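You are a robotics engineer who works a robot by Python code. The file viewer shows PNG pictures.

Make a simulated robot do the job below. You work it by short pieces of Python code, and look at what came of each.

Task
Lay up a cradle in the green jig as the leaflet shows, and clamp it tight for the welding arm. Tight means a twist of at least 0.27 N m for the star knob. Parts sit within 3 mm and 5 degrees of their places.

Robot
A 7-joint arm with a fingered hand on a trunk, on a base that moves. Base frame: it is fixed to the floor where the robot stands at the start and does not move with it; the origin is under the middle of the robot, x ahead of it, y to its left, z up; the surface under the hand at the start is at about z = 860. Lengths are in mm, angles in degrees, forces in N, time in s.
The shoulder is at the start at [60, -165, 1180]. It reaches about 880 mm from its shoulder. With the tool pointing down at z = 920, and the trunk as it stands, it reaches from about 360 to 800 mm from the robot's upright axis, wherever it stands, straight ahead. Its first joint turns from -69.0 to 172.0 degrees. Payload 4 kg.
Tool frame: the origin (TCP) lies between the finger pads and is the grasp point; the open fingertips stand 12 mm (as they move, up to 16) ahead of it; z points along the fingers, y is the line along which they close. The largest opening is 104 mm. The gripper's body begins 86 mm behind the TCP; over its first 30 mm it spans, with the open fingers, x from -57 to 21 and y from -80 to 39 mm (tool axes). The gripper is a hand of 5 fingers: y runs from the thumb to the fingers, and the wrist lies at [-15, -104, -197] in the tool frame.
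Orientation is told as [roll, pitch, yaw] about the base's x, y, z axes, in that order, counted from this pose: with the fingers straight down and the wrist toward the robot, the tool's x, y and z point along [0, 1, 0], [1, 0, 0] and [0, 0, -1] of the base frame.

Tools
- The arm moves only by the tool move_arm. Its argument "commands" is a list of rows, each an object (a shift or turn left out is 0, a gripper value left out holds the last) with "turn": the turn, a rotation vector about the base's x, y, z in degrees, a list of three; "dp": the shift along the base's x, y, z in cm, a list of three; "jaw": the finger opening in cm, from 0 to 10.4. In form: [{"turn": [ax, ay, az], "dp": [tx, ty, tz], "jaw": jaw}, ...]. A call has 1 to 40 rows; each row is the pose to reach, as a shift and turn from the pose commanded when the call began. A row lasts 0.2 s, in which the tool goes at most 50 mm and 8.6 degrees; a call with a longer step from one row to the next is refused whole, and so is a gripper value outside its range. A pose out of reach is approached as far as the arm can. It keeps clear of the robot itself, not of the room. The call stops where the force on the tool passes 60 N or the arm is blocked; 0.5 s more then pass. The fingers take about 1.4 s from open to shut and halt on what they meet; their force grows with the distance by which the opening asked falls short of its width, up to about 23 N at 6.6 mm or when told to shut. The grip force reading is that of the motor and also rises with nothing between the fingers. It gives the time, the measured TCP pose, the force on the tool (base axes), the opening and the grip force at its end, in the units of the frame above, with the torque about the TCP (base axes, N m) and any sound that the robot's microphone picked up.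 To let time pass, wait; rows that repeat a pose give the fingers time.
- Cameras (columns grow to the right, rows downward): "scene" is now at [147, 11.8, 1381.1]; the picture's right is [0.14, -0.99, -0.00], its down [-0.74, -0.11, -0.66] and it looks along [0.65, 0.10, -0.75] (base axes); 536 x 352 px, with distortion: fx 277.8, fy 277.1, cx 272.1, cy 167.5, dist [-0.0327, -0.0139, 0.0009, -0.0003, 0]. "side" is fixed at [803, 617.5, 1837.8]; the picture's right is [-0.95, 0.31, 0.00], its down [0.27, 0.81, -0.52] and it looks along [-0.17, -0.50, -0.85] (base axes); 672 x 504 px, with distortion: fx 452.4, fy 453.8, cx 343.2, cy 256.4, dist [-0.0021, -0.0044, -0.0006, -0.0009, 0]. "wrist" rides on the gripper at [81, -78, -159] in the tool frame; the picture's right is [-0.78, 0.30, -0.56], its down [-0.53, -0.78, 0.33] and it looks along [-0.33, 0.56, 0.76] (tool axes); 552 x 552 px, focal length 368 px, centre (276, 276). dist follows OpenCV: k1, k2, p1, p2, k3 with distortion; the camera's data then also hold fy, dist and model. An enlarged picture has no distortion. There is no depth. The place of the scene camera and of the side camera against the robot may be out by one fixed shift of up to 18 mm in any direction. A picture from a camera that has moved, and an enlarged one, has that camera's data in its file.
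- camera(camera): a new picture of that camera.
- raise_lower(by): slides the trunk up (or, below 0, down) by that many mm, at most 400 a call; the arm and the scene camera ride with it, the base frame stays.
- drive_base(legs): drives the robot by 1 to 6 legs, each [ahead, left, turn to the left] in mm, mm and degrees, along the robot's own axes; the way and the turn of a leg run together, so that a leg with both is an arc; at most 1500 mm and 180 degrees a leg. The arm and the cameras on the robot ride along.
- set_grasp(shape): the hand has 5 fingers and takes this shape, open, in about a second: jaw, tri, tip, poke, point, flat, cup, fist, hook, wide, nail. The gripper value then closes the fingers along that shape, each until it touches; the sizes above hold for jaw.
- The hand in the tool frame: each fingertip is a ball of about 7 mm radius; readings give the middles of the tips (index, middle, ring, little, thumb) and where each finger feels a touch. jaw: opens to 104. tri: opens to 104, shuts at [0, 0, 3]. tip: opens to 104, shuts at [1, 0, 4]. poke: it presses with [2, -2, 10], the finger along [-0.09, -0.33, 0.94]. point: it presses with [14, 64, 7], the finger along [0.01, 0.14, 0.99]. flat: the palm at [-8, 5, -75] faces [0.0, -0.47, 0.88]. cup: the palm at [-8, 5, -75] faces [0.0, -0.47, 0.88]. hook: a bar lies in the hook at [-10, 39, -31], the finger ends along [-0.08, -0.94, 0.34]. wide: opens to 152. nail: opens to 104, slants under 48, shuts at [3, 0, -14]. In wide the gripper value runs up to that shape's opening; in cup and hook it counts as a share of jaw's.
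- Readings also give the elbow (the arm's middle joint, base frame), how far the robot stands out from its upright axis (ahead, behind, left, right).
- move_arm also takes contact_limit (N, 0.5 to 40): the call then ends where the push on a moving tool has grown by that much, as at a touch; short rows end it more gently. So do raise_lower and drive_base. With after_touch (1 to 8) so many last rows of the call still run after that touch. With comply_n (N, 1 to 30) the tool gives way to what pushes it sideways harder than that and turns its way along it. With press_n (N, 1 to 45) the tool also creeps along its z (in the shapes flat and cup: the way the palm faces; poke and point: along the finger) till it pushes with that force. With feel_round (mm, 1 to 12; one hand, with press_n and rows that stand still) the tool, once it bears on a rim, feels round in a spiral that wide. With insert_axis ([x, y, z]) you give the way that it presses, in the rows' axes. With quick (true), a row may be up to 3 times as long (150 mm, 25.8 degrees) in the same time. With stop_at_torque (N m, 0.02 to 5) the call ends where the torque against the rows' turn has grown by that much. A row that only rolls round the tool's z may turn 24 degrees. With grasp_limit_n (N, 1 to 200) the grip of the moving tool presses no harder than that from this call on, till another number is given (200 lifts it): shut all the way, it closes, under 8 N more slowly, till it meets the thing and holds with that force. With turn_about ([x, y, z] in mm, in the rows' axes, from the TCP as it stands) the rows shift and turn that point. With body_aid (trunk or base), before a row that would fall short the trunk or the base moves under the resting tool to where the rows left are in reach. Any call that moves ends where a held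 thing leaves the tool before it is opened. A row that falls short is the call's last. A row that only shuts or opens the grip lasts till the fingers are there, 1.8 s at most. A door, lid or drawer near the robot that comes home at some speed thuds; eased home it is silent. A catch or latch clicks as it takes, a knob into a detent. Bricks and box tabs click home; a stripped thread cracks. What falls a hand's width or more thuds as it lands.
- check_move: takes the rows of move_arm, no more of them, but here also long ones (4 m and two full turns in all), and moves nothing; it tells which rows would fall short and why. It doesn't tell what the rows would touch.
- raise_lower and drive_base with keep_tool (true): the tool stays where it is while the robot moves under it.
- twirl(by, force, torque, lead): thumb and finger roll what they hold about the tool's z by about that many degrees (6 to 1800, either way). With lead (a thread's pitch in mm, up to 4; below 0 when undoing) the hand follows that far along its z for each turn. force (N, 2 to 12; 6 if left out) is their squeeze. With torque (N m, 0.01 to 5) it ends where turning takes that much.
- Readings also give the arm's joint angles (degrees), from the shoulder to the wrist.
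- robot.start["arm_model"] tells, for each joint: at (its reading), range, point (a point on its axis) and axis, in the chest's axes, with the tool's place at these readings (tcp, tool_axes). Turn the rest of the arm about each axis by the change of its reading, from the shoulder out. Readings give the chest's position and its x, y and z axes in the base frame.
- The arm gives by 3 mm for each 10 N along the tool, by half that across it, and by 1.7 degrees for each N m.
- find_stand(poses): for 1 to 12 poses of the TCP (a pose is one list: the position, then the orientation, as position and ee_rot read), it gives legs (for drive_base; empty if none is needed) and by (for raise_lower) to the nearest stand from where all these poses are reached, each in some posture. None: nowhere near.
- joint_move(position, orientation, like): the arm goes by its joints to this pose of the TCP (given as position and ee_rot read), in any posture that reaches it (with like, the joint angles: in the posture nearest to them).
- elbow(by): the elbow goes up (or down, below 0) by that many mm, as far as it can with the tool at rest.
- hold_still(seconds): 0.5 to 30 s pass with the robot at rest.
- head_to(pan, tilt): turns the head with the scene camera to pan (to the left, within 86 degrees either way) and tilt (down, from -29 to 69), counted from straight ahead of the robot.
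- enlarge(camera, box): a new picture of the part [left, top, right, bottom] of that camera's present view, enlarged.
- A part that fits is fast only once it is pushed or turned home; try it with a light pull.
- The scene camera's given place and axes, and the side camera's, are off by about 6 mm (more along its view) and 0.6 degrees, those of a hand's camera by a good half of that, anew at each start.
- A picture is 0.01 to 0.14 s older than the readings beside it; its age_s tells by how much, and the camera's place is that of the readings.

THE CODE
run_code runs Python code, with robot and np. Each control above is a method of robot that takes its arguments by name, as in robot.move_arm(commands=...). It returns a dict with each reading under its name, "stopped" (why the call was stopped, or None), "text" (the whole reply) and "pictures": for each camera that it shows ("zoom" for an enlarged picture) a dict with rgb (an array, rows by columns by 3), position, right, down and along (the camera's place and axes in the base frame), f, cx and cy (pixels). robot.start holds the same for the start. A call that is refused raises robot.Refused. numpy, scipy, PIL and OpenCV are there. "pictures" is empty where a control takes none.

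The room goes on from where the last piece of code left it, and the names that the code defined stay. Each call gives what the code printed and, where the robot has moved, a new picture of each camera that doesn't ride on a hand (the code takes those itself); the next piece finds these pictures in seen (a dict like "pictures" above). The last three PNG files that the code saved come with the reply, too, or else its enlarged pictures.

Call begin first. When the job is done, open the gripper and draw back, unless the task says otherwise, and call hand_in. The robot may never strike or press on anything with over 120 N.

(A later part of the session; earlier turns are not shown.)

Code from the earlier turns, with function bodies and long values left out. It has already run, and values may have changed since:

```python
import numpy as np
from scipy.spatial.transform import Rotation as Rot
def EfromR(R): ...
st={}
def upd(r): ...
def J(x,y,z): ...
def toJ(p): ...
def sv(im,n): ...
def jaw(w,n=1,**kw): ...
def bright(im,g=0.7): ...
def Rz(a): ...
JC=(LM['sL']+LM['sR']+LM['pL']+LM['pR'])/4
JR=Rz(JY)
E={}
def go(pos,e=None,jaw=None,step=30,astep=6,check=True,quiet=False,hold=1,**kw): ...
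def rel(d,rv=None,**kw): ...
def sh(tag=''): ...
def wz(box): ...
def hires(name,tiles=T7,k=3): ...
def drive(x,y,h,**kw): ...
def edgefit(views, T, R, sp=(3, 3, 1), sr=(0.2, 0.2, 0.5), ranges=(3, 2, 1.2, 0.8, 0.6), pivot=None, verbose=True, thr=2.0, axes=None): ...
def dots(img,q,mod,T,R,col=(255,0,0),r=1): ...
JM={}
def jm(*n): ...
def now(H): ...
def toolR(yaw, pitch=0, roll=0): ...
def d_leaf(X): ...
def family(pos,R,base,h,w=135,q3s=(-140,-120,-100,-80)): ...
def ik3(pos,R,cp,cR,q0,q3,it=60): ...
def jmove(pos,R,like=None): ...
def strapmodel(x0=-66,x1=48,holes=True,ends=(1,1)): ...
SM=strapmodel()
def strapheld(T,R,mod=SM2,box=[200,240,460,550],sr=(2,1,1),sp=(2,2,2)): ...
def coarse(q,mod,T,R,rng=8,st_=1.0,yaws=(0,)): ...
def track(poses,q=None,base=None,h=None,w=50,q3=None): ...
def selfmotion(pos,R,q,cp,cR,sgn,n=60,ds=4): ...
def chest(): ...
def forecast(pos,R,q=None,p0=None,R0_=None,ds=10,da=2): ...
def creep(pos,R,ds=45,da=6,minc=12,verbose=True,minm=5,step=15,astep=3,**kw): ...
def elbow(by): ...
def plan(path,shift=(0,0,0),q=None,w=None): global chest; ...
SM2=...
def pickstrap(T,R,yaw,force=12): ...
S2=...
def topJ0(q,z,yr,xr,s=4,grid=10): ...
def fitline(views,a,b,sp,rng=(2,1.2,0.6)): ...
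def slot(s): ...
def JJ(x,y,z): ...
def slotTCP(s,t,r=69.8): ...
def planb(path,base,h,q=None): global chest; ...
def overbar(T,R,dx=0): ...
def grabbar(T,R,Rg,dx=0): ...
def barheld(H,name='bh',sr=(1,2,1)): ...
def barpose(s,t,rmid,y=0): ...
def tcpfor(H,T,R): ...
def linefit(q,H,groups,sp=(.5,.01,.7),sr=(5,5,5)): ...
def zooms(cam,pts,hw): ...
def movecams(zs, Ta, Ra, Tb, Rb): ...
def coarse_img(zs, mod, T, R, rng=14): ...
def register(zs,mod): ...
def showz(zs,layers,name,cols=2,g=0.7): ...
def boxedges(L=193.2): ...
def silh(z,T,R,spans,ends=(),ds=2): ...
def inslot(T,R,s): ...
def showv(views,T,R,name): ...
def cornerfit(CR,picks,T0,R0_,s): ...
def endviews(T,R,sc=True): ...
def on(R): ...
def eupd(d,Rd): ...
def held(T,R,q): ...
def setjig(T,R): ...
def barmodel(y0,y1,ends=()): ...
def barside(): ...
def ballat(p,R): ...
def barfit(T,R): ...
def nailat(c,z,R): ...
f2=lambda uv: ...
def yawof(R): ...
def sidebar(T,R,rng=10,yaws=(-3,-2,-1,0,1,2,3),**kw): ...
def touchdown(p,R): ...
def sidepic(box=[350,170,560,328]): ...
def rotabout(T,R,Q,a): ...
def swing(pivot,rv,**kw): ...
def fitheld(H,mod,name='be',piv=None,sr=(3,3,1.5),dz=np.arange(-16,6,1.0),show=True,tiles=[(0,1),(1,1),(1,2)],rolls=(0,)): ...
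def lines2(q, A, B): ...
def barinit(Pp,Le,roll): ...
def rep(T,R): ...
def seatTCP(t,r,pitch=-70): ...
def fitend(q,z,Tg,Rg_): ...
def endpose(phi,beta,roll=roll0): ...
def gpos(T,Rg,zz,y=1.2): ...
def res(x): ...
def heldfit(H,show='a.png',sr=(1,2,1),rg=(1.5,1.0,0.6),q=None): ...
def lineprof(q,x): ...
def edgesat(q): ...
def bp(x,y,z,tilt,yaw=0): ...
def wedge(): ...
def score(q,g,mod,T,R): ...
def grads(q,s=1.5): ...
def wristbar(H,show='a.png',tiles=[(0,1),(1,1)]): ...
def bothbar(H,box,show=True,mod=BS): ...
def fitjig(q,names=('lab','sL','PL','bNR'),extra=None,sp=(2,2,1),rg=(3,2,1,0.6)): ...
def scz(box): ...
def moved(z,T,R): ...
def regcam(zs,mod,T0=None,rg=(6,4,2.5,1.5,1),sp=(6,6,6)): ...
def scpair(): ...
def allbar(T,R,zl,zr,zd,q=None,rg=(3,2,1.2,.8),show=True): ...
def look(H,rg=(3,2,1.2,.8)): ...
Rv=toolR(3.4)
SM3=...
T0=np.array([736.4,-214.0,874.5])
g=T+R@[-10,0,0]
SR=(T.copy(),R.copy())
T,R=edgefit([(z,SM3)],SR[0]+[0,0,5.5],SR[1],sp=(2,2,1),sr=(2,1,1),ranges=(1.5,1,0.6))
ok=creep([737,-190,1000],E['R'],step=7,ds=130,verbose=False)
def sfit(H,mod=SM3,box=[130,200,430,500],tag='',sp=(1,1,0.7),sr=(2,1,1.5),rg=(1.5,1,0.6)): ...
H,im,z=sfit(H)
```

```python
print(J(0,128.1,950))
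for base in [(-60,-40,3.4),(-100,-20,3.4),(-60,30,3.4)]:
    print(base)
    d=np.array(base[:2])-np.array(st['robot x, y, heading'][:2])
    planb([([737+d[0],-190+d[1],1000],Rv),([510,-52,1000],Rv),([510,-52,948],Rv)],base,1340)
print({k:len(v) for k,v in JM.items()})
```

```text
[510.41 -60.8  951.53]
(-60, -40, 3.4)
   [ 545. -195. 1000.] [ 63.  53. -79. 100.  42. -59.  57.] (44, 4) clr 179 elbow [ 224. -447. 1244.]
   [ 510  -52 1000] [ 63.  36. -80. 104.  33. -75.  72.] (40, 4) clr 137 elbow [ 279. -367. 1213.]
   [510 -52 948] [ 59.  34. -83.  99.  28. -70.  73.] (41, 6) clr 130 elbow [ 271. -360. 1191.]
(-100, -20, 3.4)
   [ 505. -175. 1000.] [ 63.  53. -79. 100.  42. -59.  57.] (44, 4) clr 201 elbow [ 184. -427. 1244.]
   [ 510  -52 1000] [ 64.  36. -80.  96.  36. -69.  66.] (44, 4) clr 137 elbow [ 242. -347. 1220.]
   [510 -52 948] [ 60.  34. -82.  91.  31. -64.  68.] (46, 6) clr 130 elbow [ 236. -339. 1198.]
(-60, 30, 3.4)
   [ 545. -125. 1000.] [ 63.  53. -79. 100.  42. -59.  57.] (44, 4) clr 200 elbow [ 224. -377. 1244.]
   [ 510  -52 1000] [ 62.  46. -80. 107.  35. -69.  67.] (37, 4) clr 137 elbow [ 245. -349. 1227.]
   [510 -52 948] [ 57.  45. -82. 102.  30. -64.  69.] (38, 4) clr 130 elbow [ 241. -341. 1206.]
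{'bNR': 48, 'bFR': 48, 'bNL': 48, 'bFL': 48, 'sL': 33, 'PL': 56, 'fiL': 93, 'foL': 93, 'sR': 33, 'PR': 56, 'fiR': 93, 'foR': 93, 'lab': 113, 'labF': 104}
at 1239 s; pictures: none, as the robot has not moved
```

```python
drive(-70,-20,3.4)
H,im,z=sfit(H)
ok=creep([500,-130,1000],E['R'],step=7,ds=130,verbose=False); print(ok)
q=hires('s1a')
m=jm('sL','PL','fiL','bFL','bNL','lab')
T0,R0j=coarse(q,jm('sL','PL','bFL','bNL'),JC,JR,rng=6); print(T0)
im=bright(q['rgb']); dots(im,q,m,T0,R0j,(0,255,255)); sv(im,'a.png')
```

```text
drive est [ 534.32 -175.89  999.2 ] [-0.15 -1.28  3.38] F [-0.2, 0.7, -1.8] T [-0.03, 0.01, 0.01] open 21.1 ff 15.9 stop None {'touch': [[8.3, 11.9, 3.4], [-9.0, 12.0, 2.8], None, None, [0.0, -11.7, 3.2]]}
base [-71.0, -21.5, 3.6]
 strap [ 535.33 -185.27 1002.  ] [ -1.33  -1.19 -86.27] in tool [-9.43  0.51 -2.76] ff 15.9 21.1
[ 499.04 -129.96 1000.65] [ 61.  50. -78. 108.  34. -67.  66.] [217.7, -416.1, 1228.0] ((214, 'hand2'), (206, 'elbow')) [0.9, 0.2, -1.8] 
True
[ 518.82 -189.68    1.67]
at 1243 s; pictures: scene, side, a.png
```

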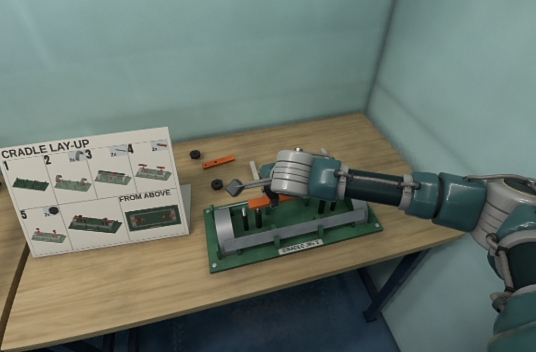

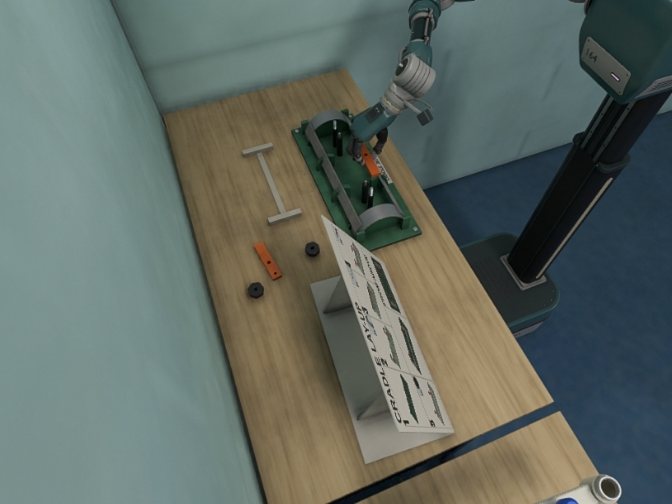

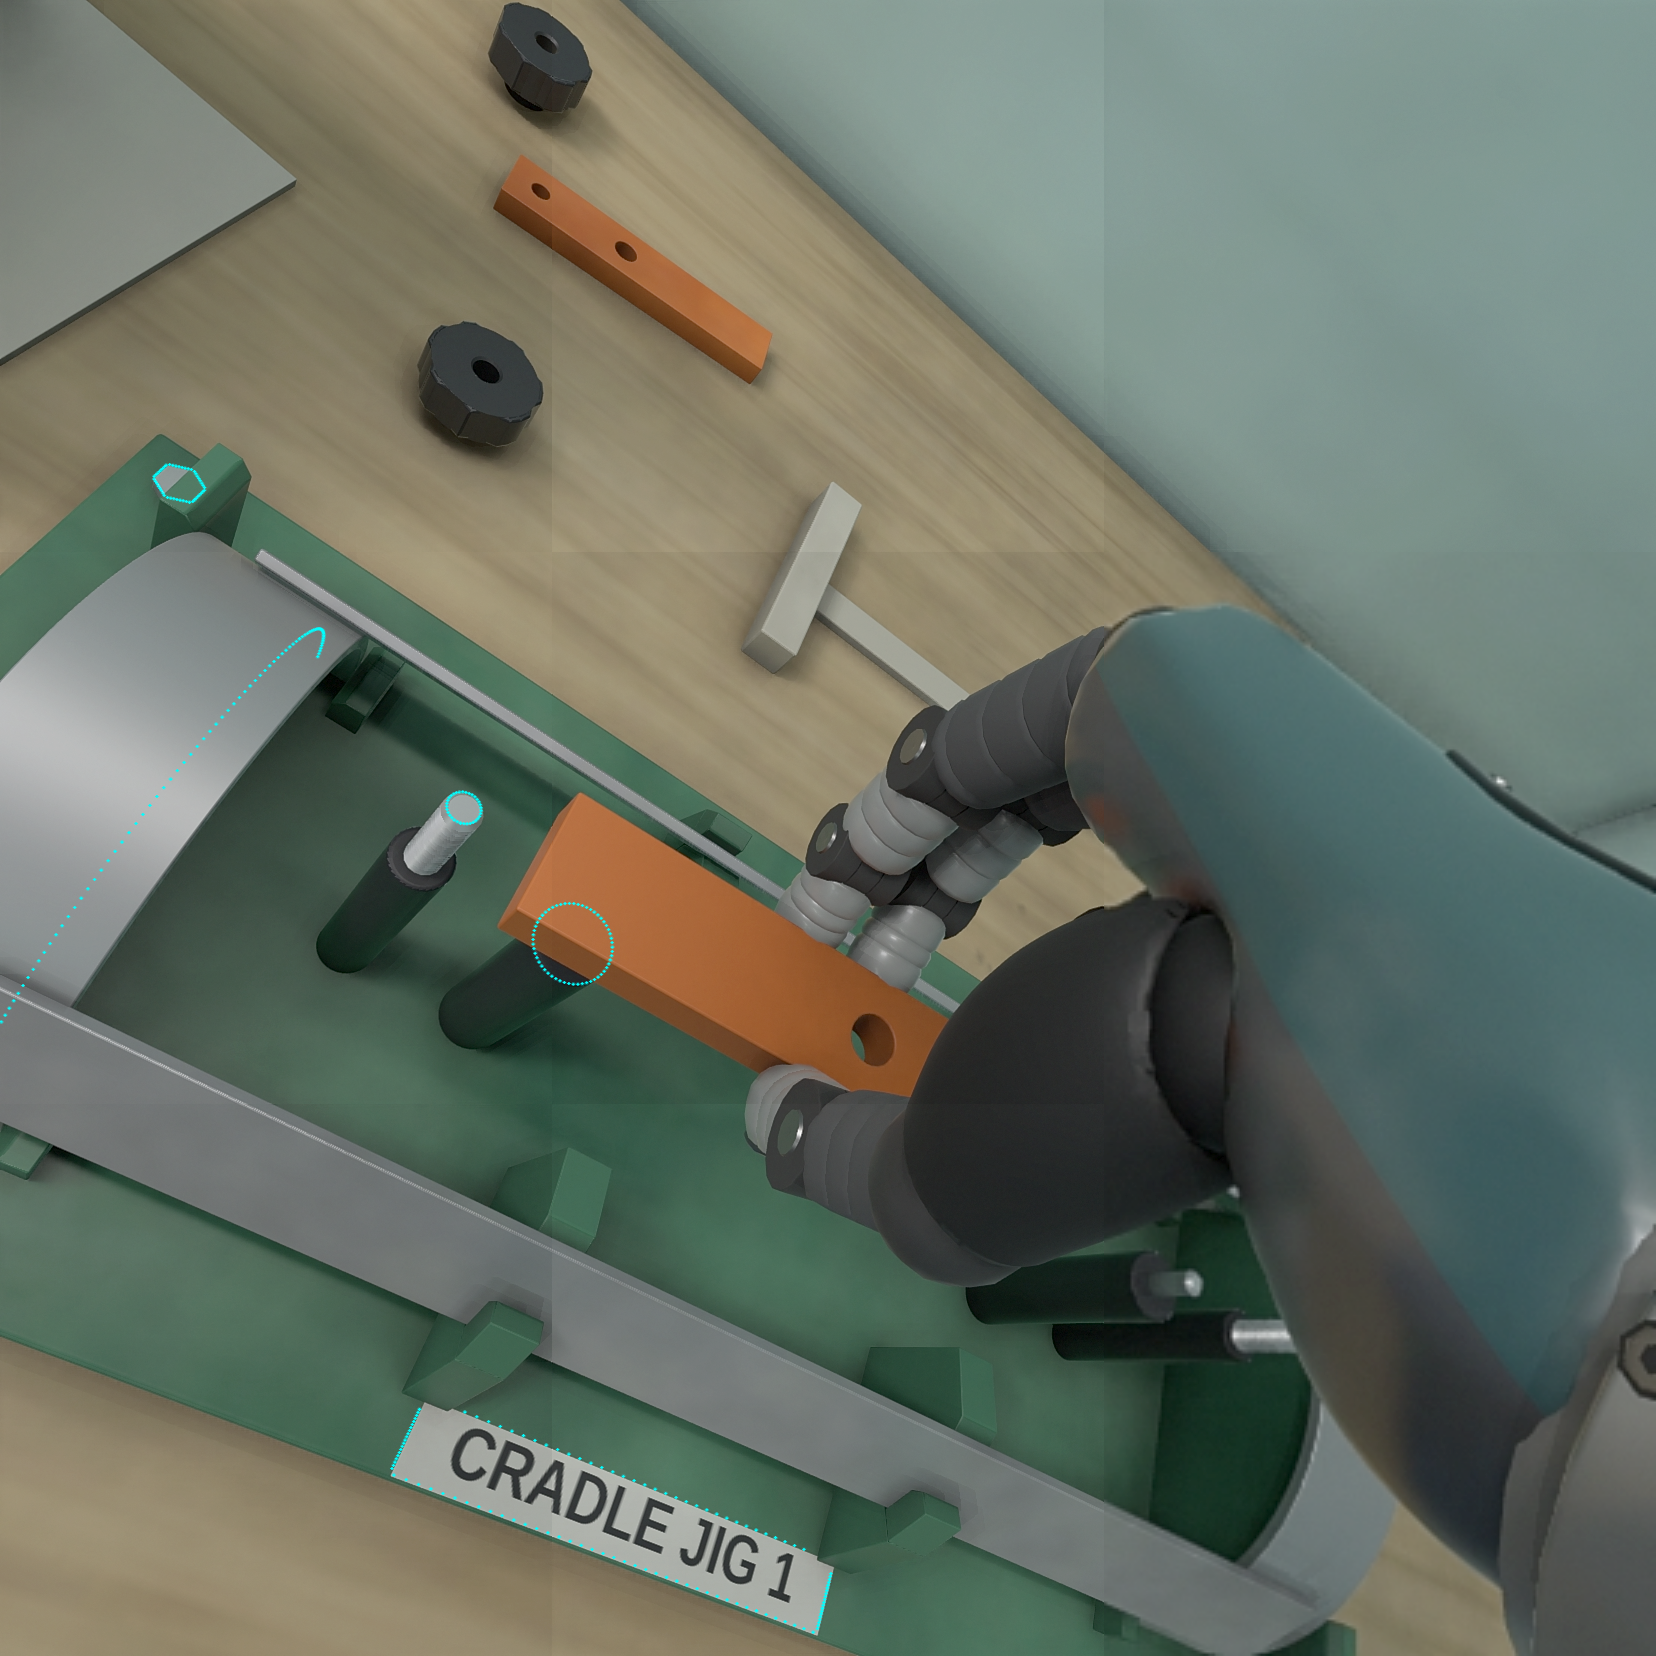

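```python
Tj,Rj=edgefit([(q,jm('sL','lab','bFL'))],T0,R0j,sp=(2,2,1),sr=(.1,.1,.3),ranges=(2,1,0.6),thr=1); print(Tj,yawof(Rj)); setjig(Tj,Rj)
T,R=now(H); T,R=edgefit([(q,SM3)],T,R,sp=(1,1,.7),sr=(2,1,1.5),ranges=(1.5,1,.6)); H=held(T,R,q); print(H[0],Rot.from_matrix(R).as_euler('xyz',degrees=True))
yj=yawof(JR); Rs=Rz(yj-90)
p,Rt=tcpfor(H,J(30,128.1,982),Rs); print(p,EfromR(Rt))
ok=creep([p[0],p[1],1000],Rt,step=7,astep=1,ds=130,verbose=False)
ok=creep(p,Rt,step=4,astep=1,ds=130,verbose=False,contact_limit=3)
q=hires('s1b')
T,R=now(H); T,R=edgefit([(q,SM3)],T,R,sp=(1,1,.7),sr=(2,1,1.5),ranges=(1.5,1,.6)); H=held(T,R,q); print(H[0],Rot.from_matrix(R).as_euler('xyz',degrees=True))
m=jm('sL','PL','lab')
im=bright(q['rgb']); dots(im,q,m,JC,JR,(0,255,255)); dots(im,q,SM3,T,R,(0,255,0)); sv(im,'a.png')
```

```text
fit dx [-0.96, -1.29, 0.27, -0.06, 0.04, -0.02] n 177 / 194 med|e| 0.058 sd [0.76, 0.59, 0.11, 0.04, 0.05, 0.02]
[ 517.94 -191.02    1.93] 3.3559482439150226
fit dx [-0.16, -0.1, 0.2, 0.09, 0.08, 0.06] n 101 / 112 med|e| 0.018 sd [0.27, 0.27, 0.47, 0.58, 0.73, 0.42]
[-9.27  0.43 -2.96] [ -1.23  -1.15 -86.19]
[540.33 -49.91 980.81] [ 0.96 -2.51  2.92]
[ 540.43  -48.55 1000.58] [ 63.  35. -78.  97.  31. -69.  68.] [263.7, -347.6, 1212.5] ((127, 'hand2'), (274, 'elbow')) [0.3, 0.7, -2.6] 
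[540.48 -50.42 980.78] [ 61.  35. -79.  96.  29. -67.  69.] [262.0, -347.8, 1200.7] ((127, 'hand2'), (275, 'elbow')) [-0.6, -0.5, -2.8] 
fit dx [-0.33, -1.26, 0.39, 0.4, -0.51, 0.63] n 111 / 112 med|e| 0.024 sd [0.25, 0.25, 0.44, 0.61, 0.73, 0.4]
[-8.94 -0.81 -3.4 ] [  0.51  -0.48 -86.06]
at 1248 s; pictures: scene, side, a.png
```

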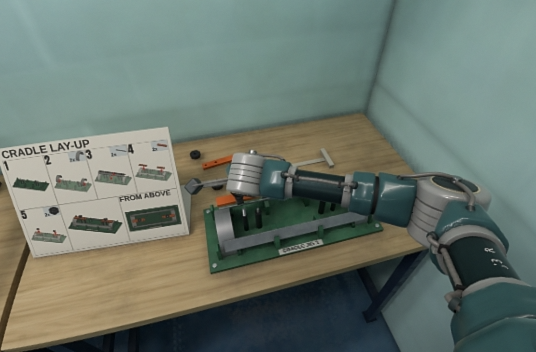

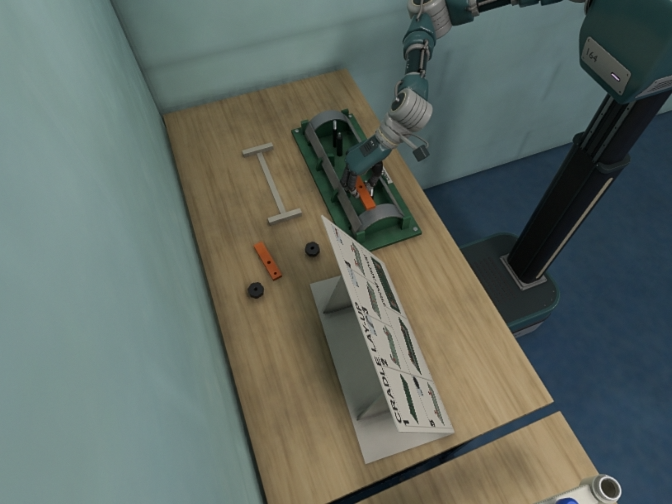

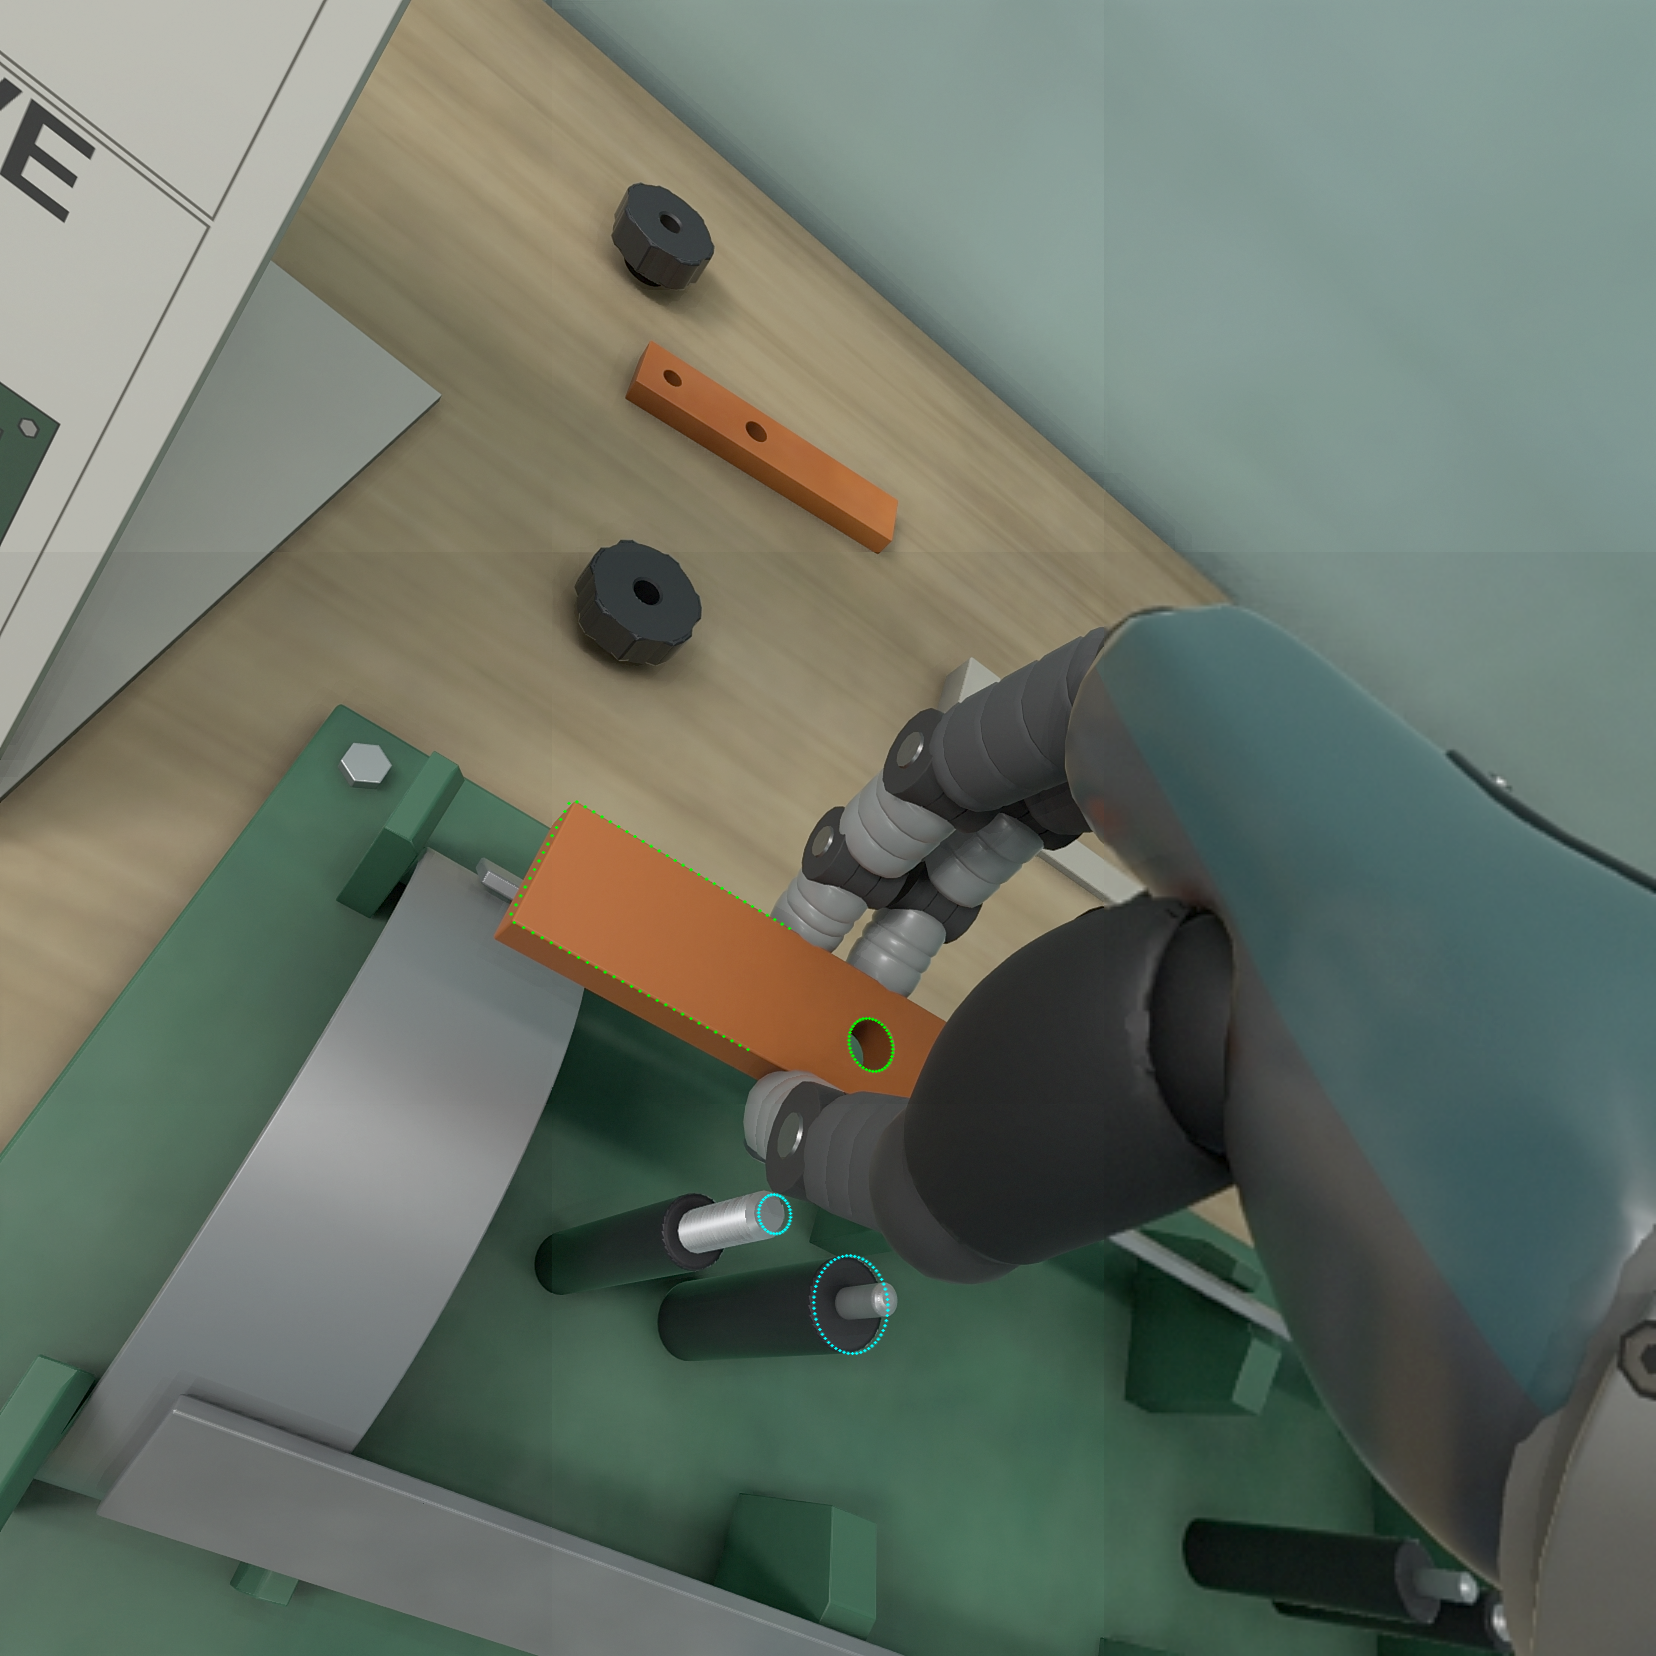

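```python
Tj,Rj=edgefit([(q,jm('sL','PL','bFL'))],JC,JR,sp=(2,2,.5),sr=(.1,.1,.2),ranges=(1.5,1,0.6),thr=1); print(Tj,yawof(Rj),J(0,128.1,966.1)); setjig(Tj,Rj); print(J(0,128.1,966.1),J(0,92,953))
def touchmean(n=6):
    tt=[];tp=[]
    for i in range(n):
        r=upd(robot.hold_still(seconds=0.5)); t=r.get('touch')
        if t and all(t[k] is not None for k in (0,1,4)): tt.append([t[0],t[1],t[4]])
        tp.append([r['fingertips'][k] for k in (0,1,4)])
    return (np.mean(tt,0) if tt else None),np.mean(tp,0)
tt,tp=touchmean(); print(tt,tp)
# strap with depth held to the value known from the rail
T,R=now(H); cam=np.asarray(q['position']); v=(T-cam)/np.linalg.norm(T-cam)
for dz in (0,1,2):
    Tq=T+v*dz/abs(v[2]); print(dz,held(Tq,R,q)[0],toJ(Tq))
```

```text
fit dx [-0.79, 0.49, -0.35, -0.03, 0.04, 0.05] n 133 / 137 med|e| 0.089 sd [1.18, 0.94, 0.29, 0.06, 0.07, 0.06]
[ 517.12 -190.58    1.59] 3.4107734816203155 [511.15 -60.99 967.75]
[510.85 -60.08 967.34] [512.98 -96.15 954.34]
[[  9.4   10.98   3.93]
 [ -8.95  12.12   2.8 ]
 [  0.17 -12.15   3.12]] [[  8.9  16.2   4.3]
 [ -9.4  15.9   3. ]
 [  0.2 -17.7   2.2]]
0 [-8.94 -0.81 -3.4 ] [ 29.08 126.94 982.77]
1 [-9.53 -0.29 -2.38] [ 29.64 126.37 981.77]
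2 [-10.12   0.23  -1.37] [ 30.21 125.8  980.77]
at 1251 s; pictures: scene, side
```

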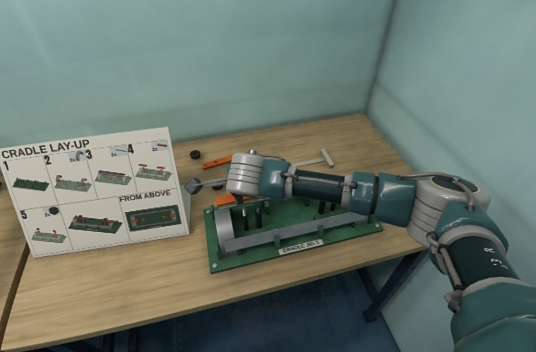

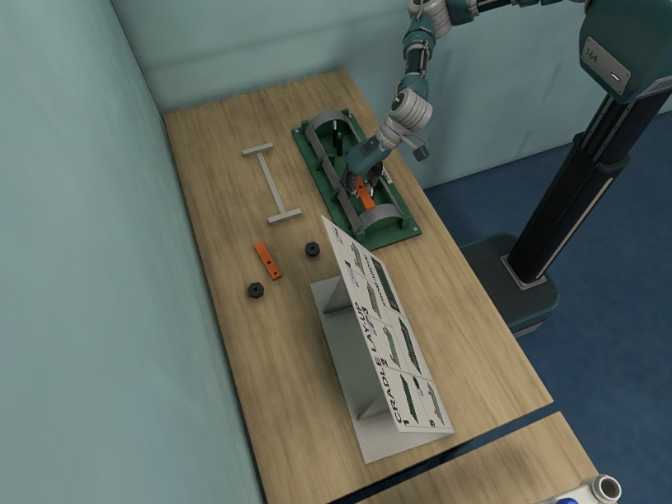

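```python
Tq=T+v*1/abs(v[2]); H=held(Tq,R,q)
yj=yawof(JR); Rs=Rz(yj-90)
p,Rt=tcpfor(H,J(30,128.1,984),Rs); go(p,Rt,step=3,astep=1,contact_limit=2,quiet=True)
p,Rt=tcpfor(H,J(0,128.1,984),Rs); go(p,Rt,step=4,astep=1,contact_limit=2)
p,Rt=tcpfor(H,J(0,128.1,978),Rs); go(p,Rt,step=2,astep=1,contact_limit=2)
q=hires('s1c')
T,R=now(H); T,R=edgefit([(q,SM3)],T,R,sp=(1,1,.1),sr=(1,.7,1.5),ranges=(1.5,1,.6)); H=held(T,R,q); print(H[0],Rot.from_matrix(R).as_euler('xyz',degrees=True))
Tj,Rj=edgefit([(q,jm('bFL','bNL'))],JC,JR,sp=(2,2,.1),sr=(.05,.05,.05),ranges=(1.5,1,0.6),thr=1); print(Tj)
print(toJ(T),toJ(T+R@[36,0,0]))
im=bright(q['rgb']); dots(im,q,jm('sL','PL','bFL','bNL'),JC,JR,(0,255,255)); dots(im,q,SM3,T,R,(0,255,0)); sv(im[600:1500,300:1200],'a.png')
```

```text
est [510.86 -50.13 982.91] [ 1.39 -1.96  2.36] F [-0.7, -0.6, -1.9] T [-0.04, 0.02, 0.0] open 19.4 ff 16.1 stop None {'touch': [[8.1, 10.6, 4.3], [-8.7, 11.9, 2.6], None, None, [0.0, -11.4, 2.8]]}
 est [511.   -50.36 976.69] [ 1.4  -2.08  2.37] F [-0.1, 0.2, -1.8] T [0.0, -0.01, -0.01] open 19.4 ff 16.0 stop None {'touch': [[9.0, 11.1, 4.2], [-8.8, 11.9, 2.9], None, None, [-0.1, -12.0, 3.0]]}
fit dx [-0.31, -0.05, -0.02, 0.58, 0.6, -0.47] n 112 / 112 med|e| 0.028 sd [0.08, 0.09, 0.1, 0.41, 0.42, 0.23]
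[-9.22 -0.35 -2.36] [  0.55   0.54 -87.02]
fit dx [-0.01, 0.1, 0.02, 0.02, -0.01, -0.01] n 54 / 96 med|e| 0.073 sd [0.7, 0.63, 0.1, 0.04, 0.05, 0.04]
[ 517.1  -190.48    1.61]
[  0.12 128.49 977.57] [ -0.15  92.5  977.14]
at 1255 s; pictures: scene, side, a.png
```

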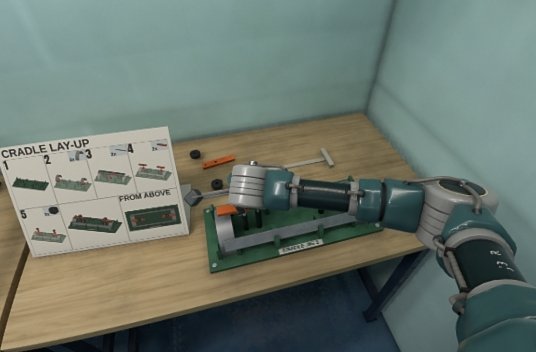

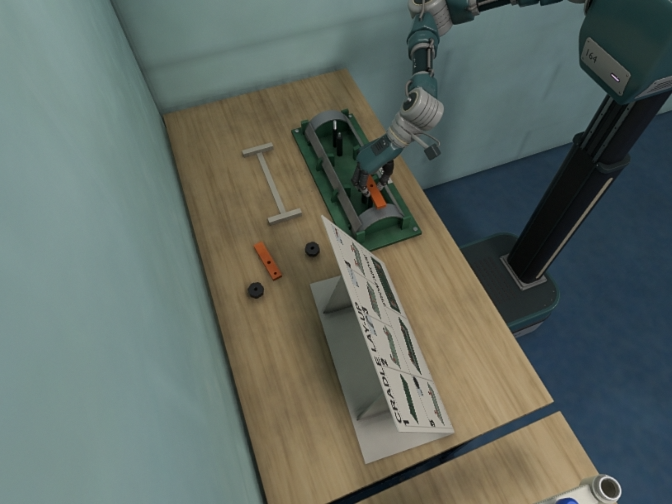

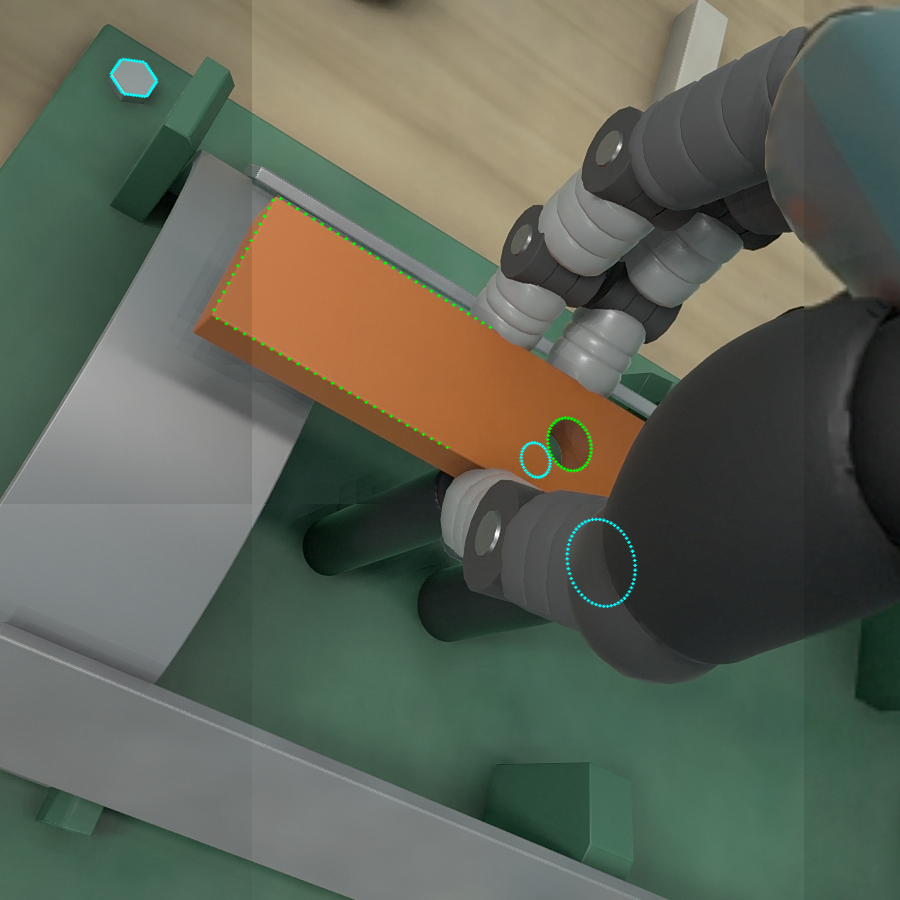

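```python
p,Rt=tcpfor(H,J(0,128.1,967),Rs); go(p,Rt,step=1,astep=1,contact_limit=2)
upd(robot.hold_still(seconds=1)); sh()
H,im,z=sfit(H,sp=(1,1,.1),sr=(1,.7,1.5)); T,R=now(H); print(toJ(T),toJ(T+R@[36,0,0])); sv(im,'a.png')
```

```text
est [510.55 -50.75 965.77] [ 0.87 -1.56  2.75] F [0.0, -0.5, -2.1] T [-0.02, 0.0, 0.0] open 20.6 ff 15.8 stop None {'touch': [[7.4, 10.6, 2.8], [-9.1, 11.5, 3.4], None, None, [-0.6, -12.6, 2.9]]}
 est [510.55 -50.75 965.77] [ 0.87 -1.56  2.75] F [0.8, 0.6, -2.5] T [-0.04, 0.02, -0.01] open 20.6 ff 16.2 stop None {'mean force': [0.05, -0.01, -1.92], 'touch': [[7.8, 11.7, 3.0], [-9.4, 11.3, 3.4], None, None, [-0.3, -13.5, 2.8]]}
 strap [510.33 -60.13 967.97] [  0.89   0.63 -87.36] in tool [-9.33 -0.6  -2.36] ff 16.2 20.6
[ -0.52 128.07 966.72] [ -1.    92.08 966.23]
at 1259 s; pictures: scene, side, a.png
```

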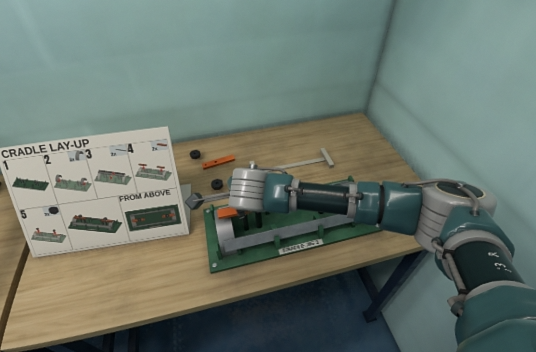

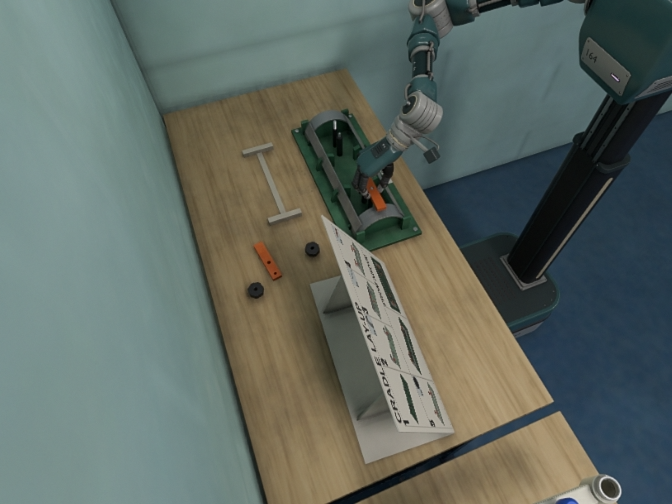

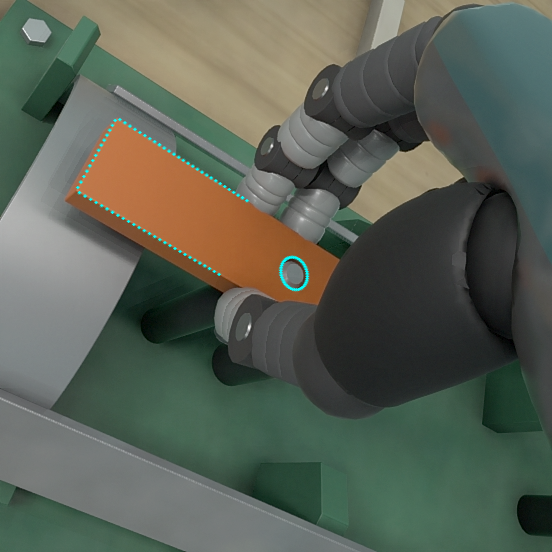

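```python
p,Rt=tcpfor(H,J(0,128.1,965.5),Rs); go(p,Rt,step=1,astep=0.5,contact_limit=2)
H,im,z=sfit(H,sp=(1,1,.1),sr=(1,.7,1.5)); T,R=now(H); print(toJ(T),toJ(T+R@[36,0,0]))
p,Rt=tcpfor(H,J(0,128.1,947),Rs); go(p,Rt,step=1,astep=1,contact_limit=2)
upd(robot.hold_still(seconds=1)); sh()
H,im,z=sfit(H,sp=(1,1,.1),sr=(1,.7,1.5)); T,R=now(H); print(toJ(T),toJ(T+R@[36,0,0])); sv(im,'a.png')
```

```text
est [510.82 -50.85 964.69] [ 0.2  -0.69  3.58] F [-1.5, -0.2, -2.1] T [-0.02, -0.02, 0.0] open 21.2 ff 15.2 stop None {'touch': [[9.1, 11.7, 2.3], [-8.5, 11.9, 3.3], None, None, [0.5, -12.2, 2.4]]}
 strap [511.31 -60.41 967.02] [ -0.4   -0.22 -86.03] in tool [-9.56 -0.09 -2.37] ff 15.2 21.2
[  0.44 127.74 965.78] [  0.79  91.74 965.82]
 est [510.38 -51.73 948.85] [ 0.72 -0.8   3.2 ] F [-0.8, -1.0, -0.7] T [0.0, -0.03, -0.03] open 21.4 ff 16.4 stop stopped in row 19: the force on the tool changed by as much as was asked; the commanded pose now lies on the row's line, as far along as the tool got {'touch': [[8.9, 11.3, 2.7], [-8.9, 11.7, 2.2], None, None, [0.2, -11.9, 2.0]], 'stopped in row 19': "the force on the tool changed by as much as was asked; the commanded pose now lies on the row's line, as far along as the tool got"}
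 est [510.38 -51.73 948.85] [ 0.72 -0.8   3.2 ] F [0.0, -0.5, -0.6] T [0.0, 0.0, 0.05] open 21.4 ff 16.0 stop None {'mean force': [0.07, -0.21, -0.6], 'touch': [[8.7, 11.4, 2.9], [-9.5, 13.1, 3.3], None, None, [-0.7, -11.5, 2.2]]}
 strap [511.05 -61.49 951.1 ] [ -0.65   0.17 -86.48] in tool [-9.75  0.16 -2.37] ff 16.0 21.4
[  0.14 126.72 949.85] [  0.21  90.73 949.65]
at 1265 s; pictures: scene, side, a.png
```

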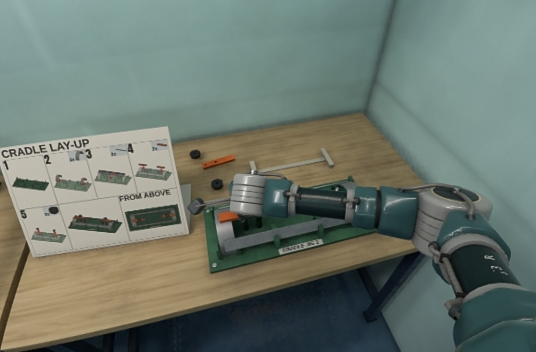

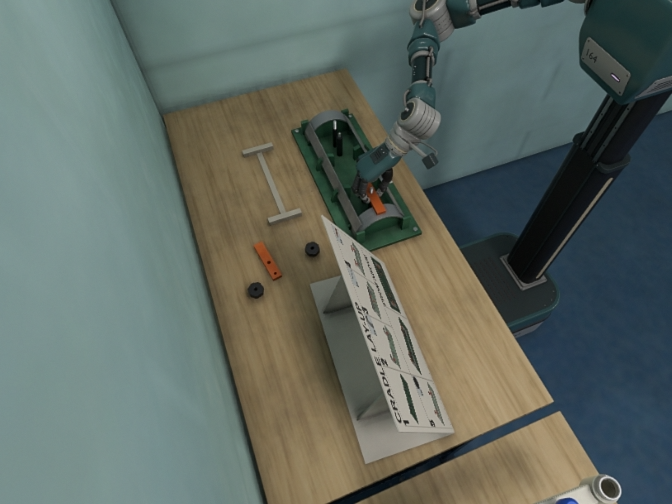

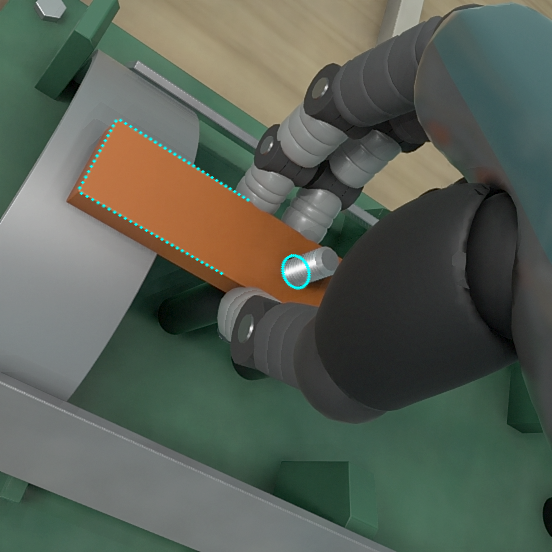

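```python
rel([0,0,-0.6],hold=1,quiet=True); sh()
jaw(40,2); sh()
ok=creep(E['p']+[0,0,50],E['R'],step=8,ds=60,contact_limit=3,verbose=False)
ok=creep([530,-130,1010],Rv,step=15,ds=100,verbose=False)
q=hires('s1d')
Tj,Rj=edgefit([(q,jm('sL','lab'))],JC,JR,sp=(2,2,.5),sr=(.1,.1,.2),ranges=(2,1,0.6),thr=1); setjig(Tj,Rj)
T,R=edgefit([(q,SM)],J(0,128.1,949.7),Rs,sp=(1,1,1),sr=(1,1,1),ranges=(1.5,1,.6)); print(toJ(T),toJ(T+R@[36,0,0]),toJ(T+R@[-66,0,0]),Rot.from_matrix(R).as_euler('xyz',degrees=True))
im=bright(q['rgb']); sv(im[600:1656,0:1200],'a.png')
```

```text
est [510.48 -51.46 948.64] [ 0.67 -1.04  3.16] F [-1.4, 0.5, 0.5] T [-0.01, 0.03, 0.02] open 21.4 ff 16.2 stop None {'touch': [[8.9, 11.7, 2.0], [-8.6, 12.2, 2.8], None, None, [-0.3, -12.2, 2.3]]}
 est [510.48 -51.46 948.64] [ 0.67 -1.04  3.16] F [-1.0, 0.5, -0.4] T [-0.03, 0.01, -0.04] open 41.1 ff 0.0 stop None {'mean force': [-0.18, -0.1, 0.18]}
[509.92 -51.   998.38] [ 61.  37. -78. 103.  31. -73.  70.] [255.7, -356.3, 1204.4] ((136, 'hand2'), (263, 'elbow')) [0.0, 0.4, 0.1] 
[ 529.84 -129.31 1009.97] [ 62.  46. -76. 102.  39. -67.  61.] [228.2, -403.5, 1228.3] ((207, 'hand2'), (219, 'elbow')) [-0.3, -0.4, 0.0] 
fit dx [-0.11, 0.12, -0.14, 0.01, -0.02, 0.09] n 91 / 146 med|e| 0.035 sd [1.07, 1.06, 0.32, 0.06, 0.07, 0.05]
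fit dx [0.51, 0.59, -0.03, -0.85, -0.07, -0.16] n 202 / 236 med|e| 0.033 sd [0.09, 0.08, 0.25, 0.45, 0.37, 0.13]
[  0.59 127.59 949.67] [  0.43  91.59 949.62] [  0.88 193.59 949.74] [ -0.85  -0.07 -86.75]
at 1271 s; pictures: scene, side, a.png
```

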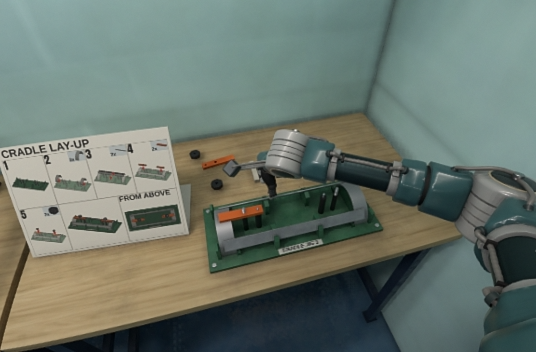

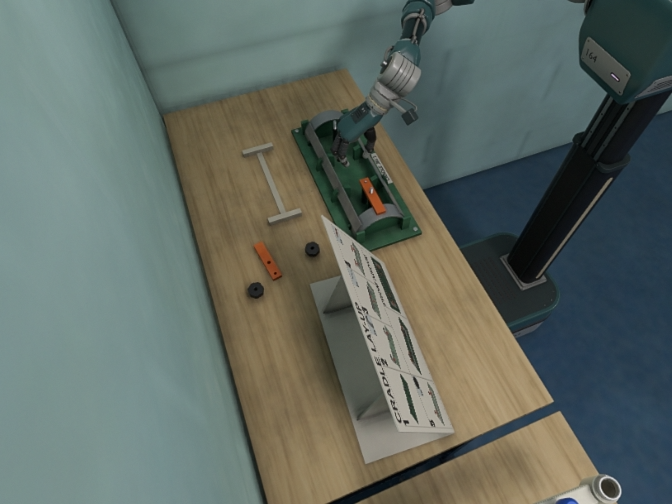

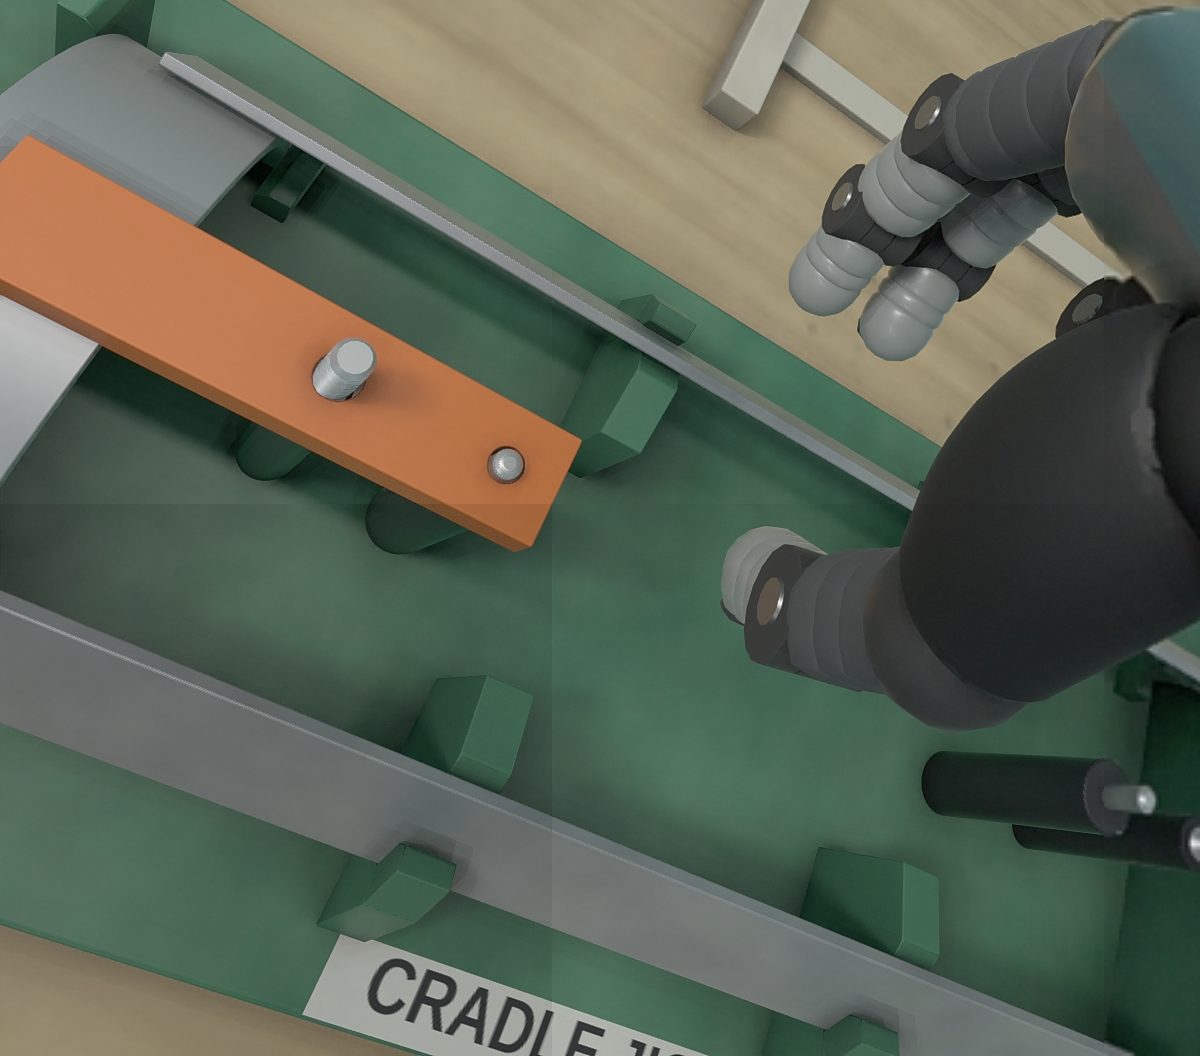

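```python
drive(130,-40,3.4)
jaw(36,1)
g=S2[0]+S2[1]@[-10,0,0]; y2=yawof(S2[1])-90; print(g,y2)
plan([([790,-100,960],toolR(8)),([g[0],g[1],900],toolR(y2)),([g[0],g[1],872],toolR(y2)),([815,-60,879],toolR(3.6)),([815,-205,879],toolR(3.6))])
```

```text
drive est [ 729.16 -149.16 1010.48] [-0.09  0.07  3.07] F [1.1, 0.0, 0.2] T [0.01, 0.02, 0.01] open 41.1 ff 0.1 stop None 
base [124.3, -46.5, 3.4]
[803.36   0.86 868.88] 12.434503628726958
   [ 790 -100  960] [ 62.  33. -78.  80.  39. -57.  52.] (44, 4) clr 96 elbow z 1206
   [803.   1. 900.] [ 60.  15. -81.  61.  36. -50.  50.] (38, 2) clr 23 elbow z 1177
   [803.   1. 872.] [ 58.  13. -81.  56.  35. -46.  50.] (36, 2) clr 26 elbow z 1167
   [815 -60 879] [ 58.  19. -80.  60.  33. -49.  56.] (37, 2) clr 39 elbow z 1167
   [ 815 -205  879] [ 57.  36. -79.  64.  43. -41.  45.] (43, 2) clr 82 elbow z 1171
at 1275 s; pictures: scene, side
```

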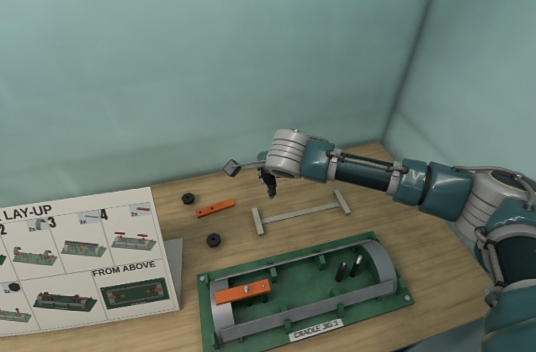

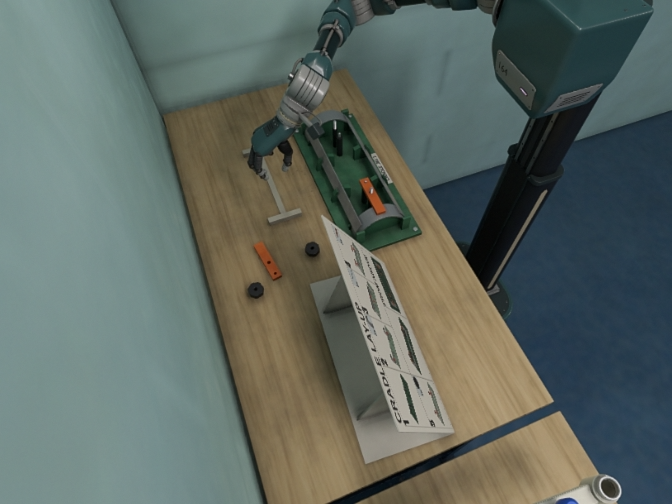

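```python
ok=creep([795,-100,930],toolR(8),verbose=False,ds=70); print(ok)
q=hires('s2a'); T0,R0_=coarse(q,SM,S2[0]+[0,0,1],S2[1],rng=5)
Tn,Rn=edgefit([(q,SM)],T0,R0_,sp=(2,2,0.7),sr=(.2,.2,1)); print(Tn,yawof(Rn)); S2=(Tn,Rn)
g=S2[0]+S2[1]@[-10,0,0]; y2=yawof(S2[1])-90
ok=creep([g[0],g[1],893],toolR(y2,-0.8),verbose=True,ds=40,contact_limit=4); print(ok)
z=wz([130,200,430,500]); Tn,Rn=edgefit([(z,SM2)],S2[0],S2[1],sp=(2,2,0.5),sr=(.2,.2,1)); print(Tn,yawof(Rn))
im=bright(z['rgb']); dots(im,z,SM2,Tn,Rn,(0,255,255)); sv(im,'a.png')
```

```text
[794.47 -99.87 928.95] [ 59.  31. -78.  76.  37. -54.  52.] [465.5, -346.7, 1190.6] ((96, 'cam'), (106, 'hand6')) [0.4, -0.3, 0.9] 
True
fit dx [0.18, 0.97, 1.57, 0.12, 0.04, -0.03] n 220 / 236 med|e| 0.03 sd [0.05, 0.09, 0.17, 0.17, 0.16, 0.09]
[802.22   9.6  871.45] 102.4038396357909
[797.63 -66.33 917.33] [ 60.  26. -79.  72.  35. -52.  52.] [473.4, -320.9, 1186.0] ((68, 'cam'), (101, 'hand6')) [-0.1, 0.5, -0.1] 
[801.08 -33.21 905.11] [ 59.  21. -79.  67.  34. -51.  52.] [476.8, -291.6, 1178.5] ((42, 'cam'), (95, 'hand6')) [-0.4, 0.1, 0.0] 
[804.06  -0.75 892.88] [ 58.  16. -79.  62.  33. -49.  51.] [482.3, -262.6, 1171.0] ((23, 'cam'), (91, 'hand6')) [0.6, -0.3, -0.1] 
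True
fit dx [0.72, 0.06, -0.34, 0.07, -0.01, -0.15] n 163 / 163 med|e| 0.031 sd [0.08, 0.13, 0.27, 0.18, 0.19, 0.13]
[802.01  10.28 871.11] 102.25595161965715
at 1283 s; pictures: scene, side, a.png
```

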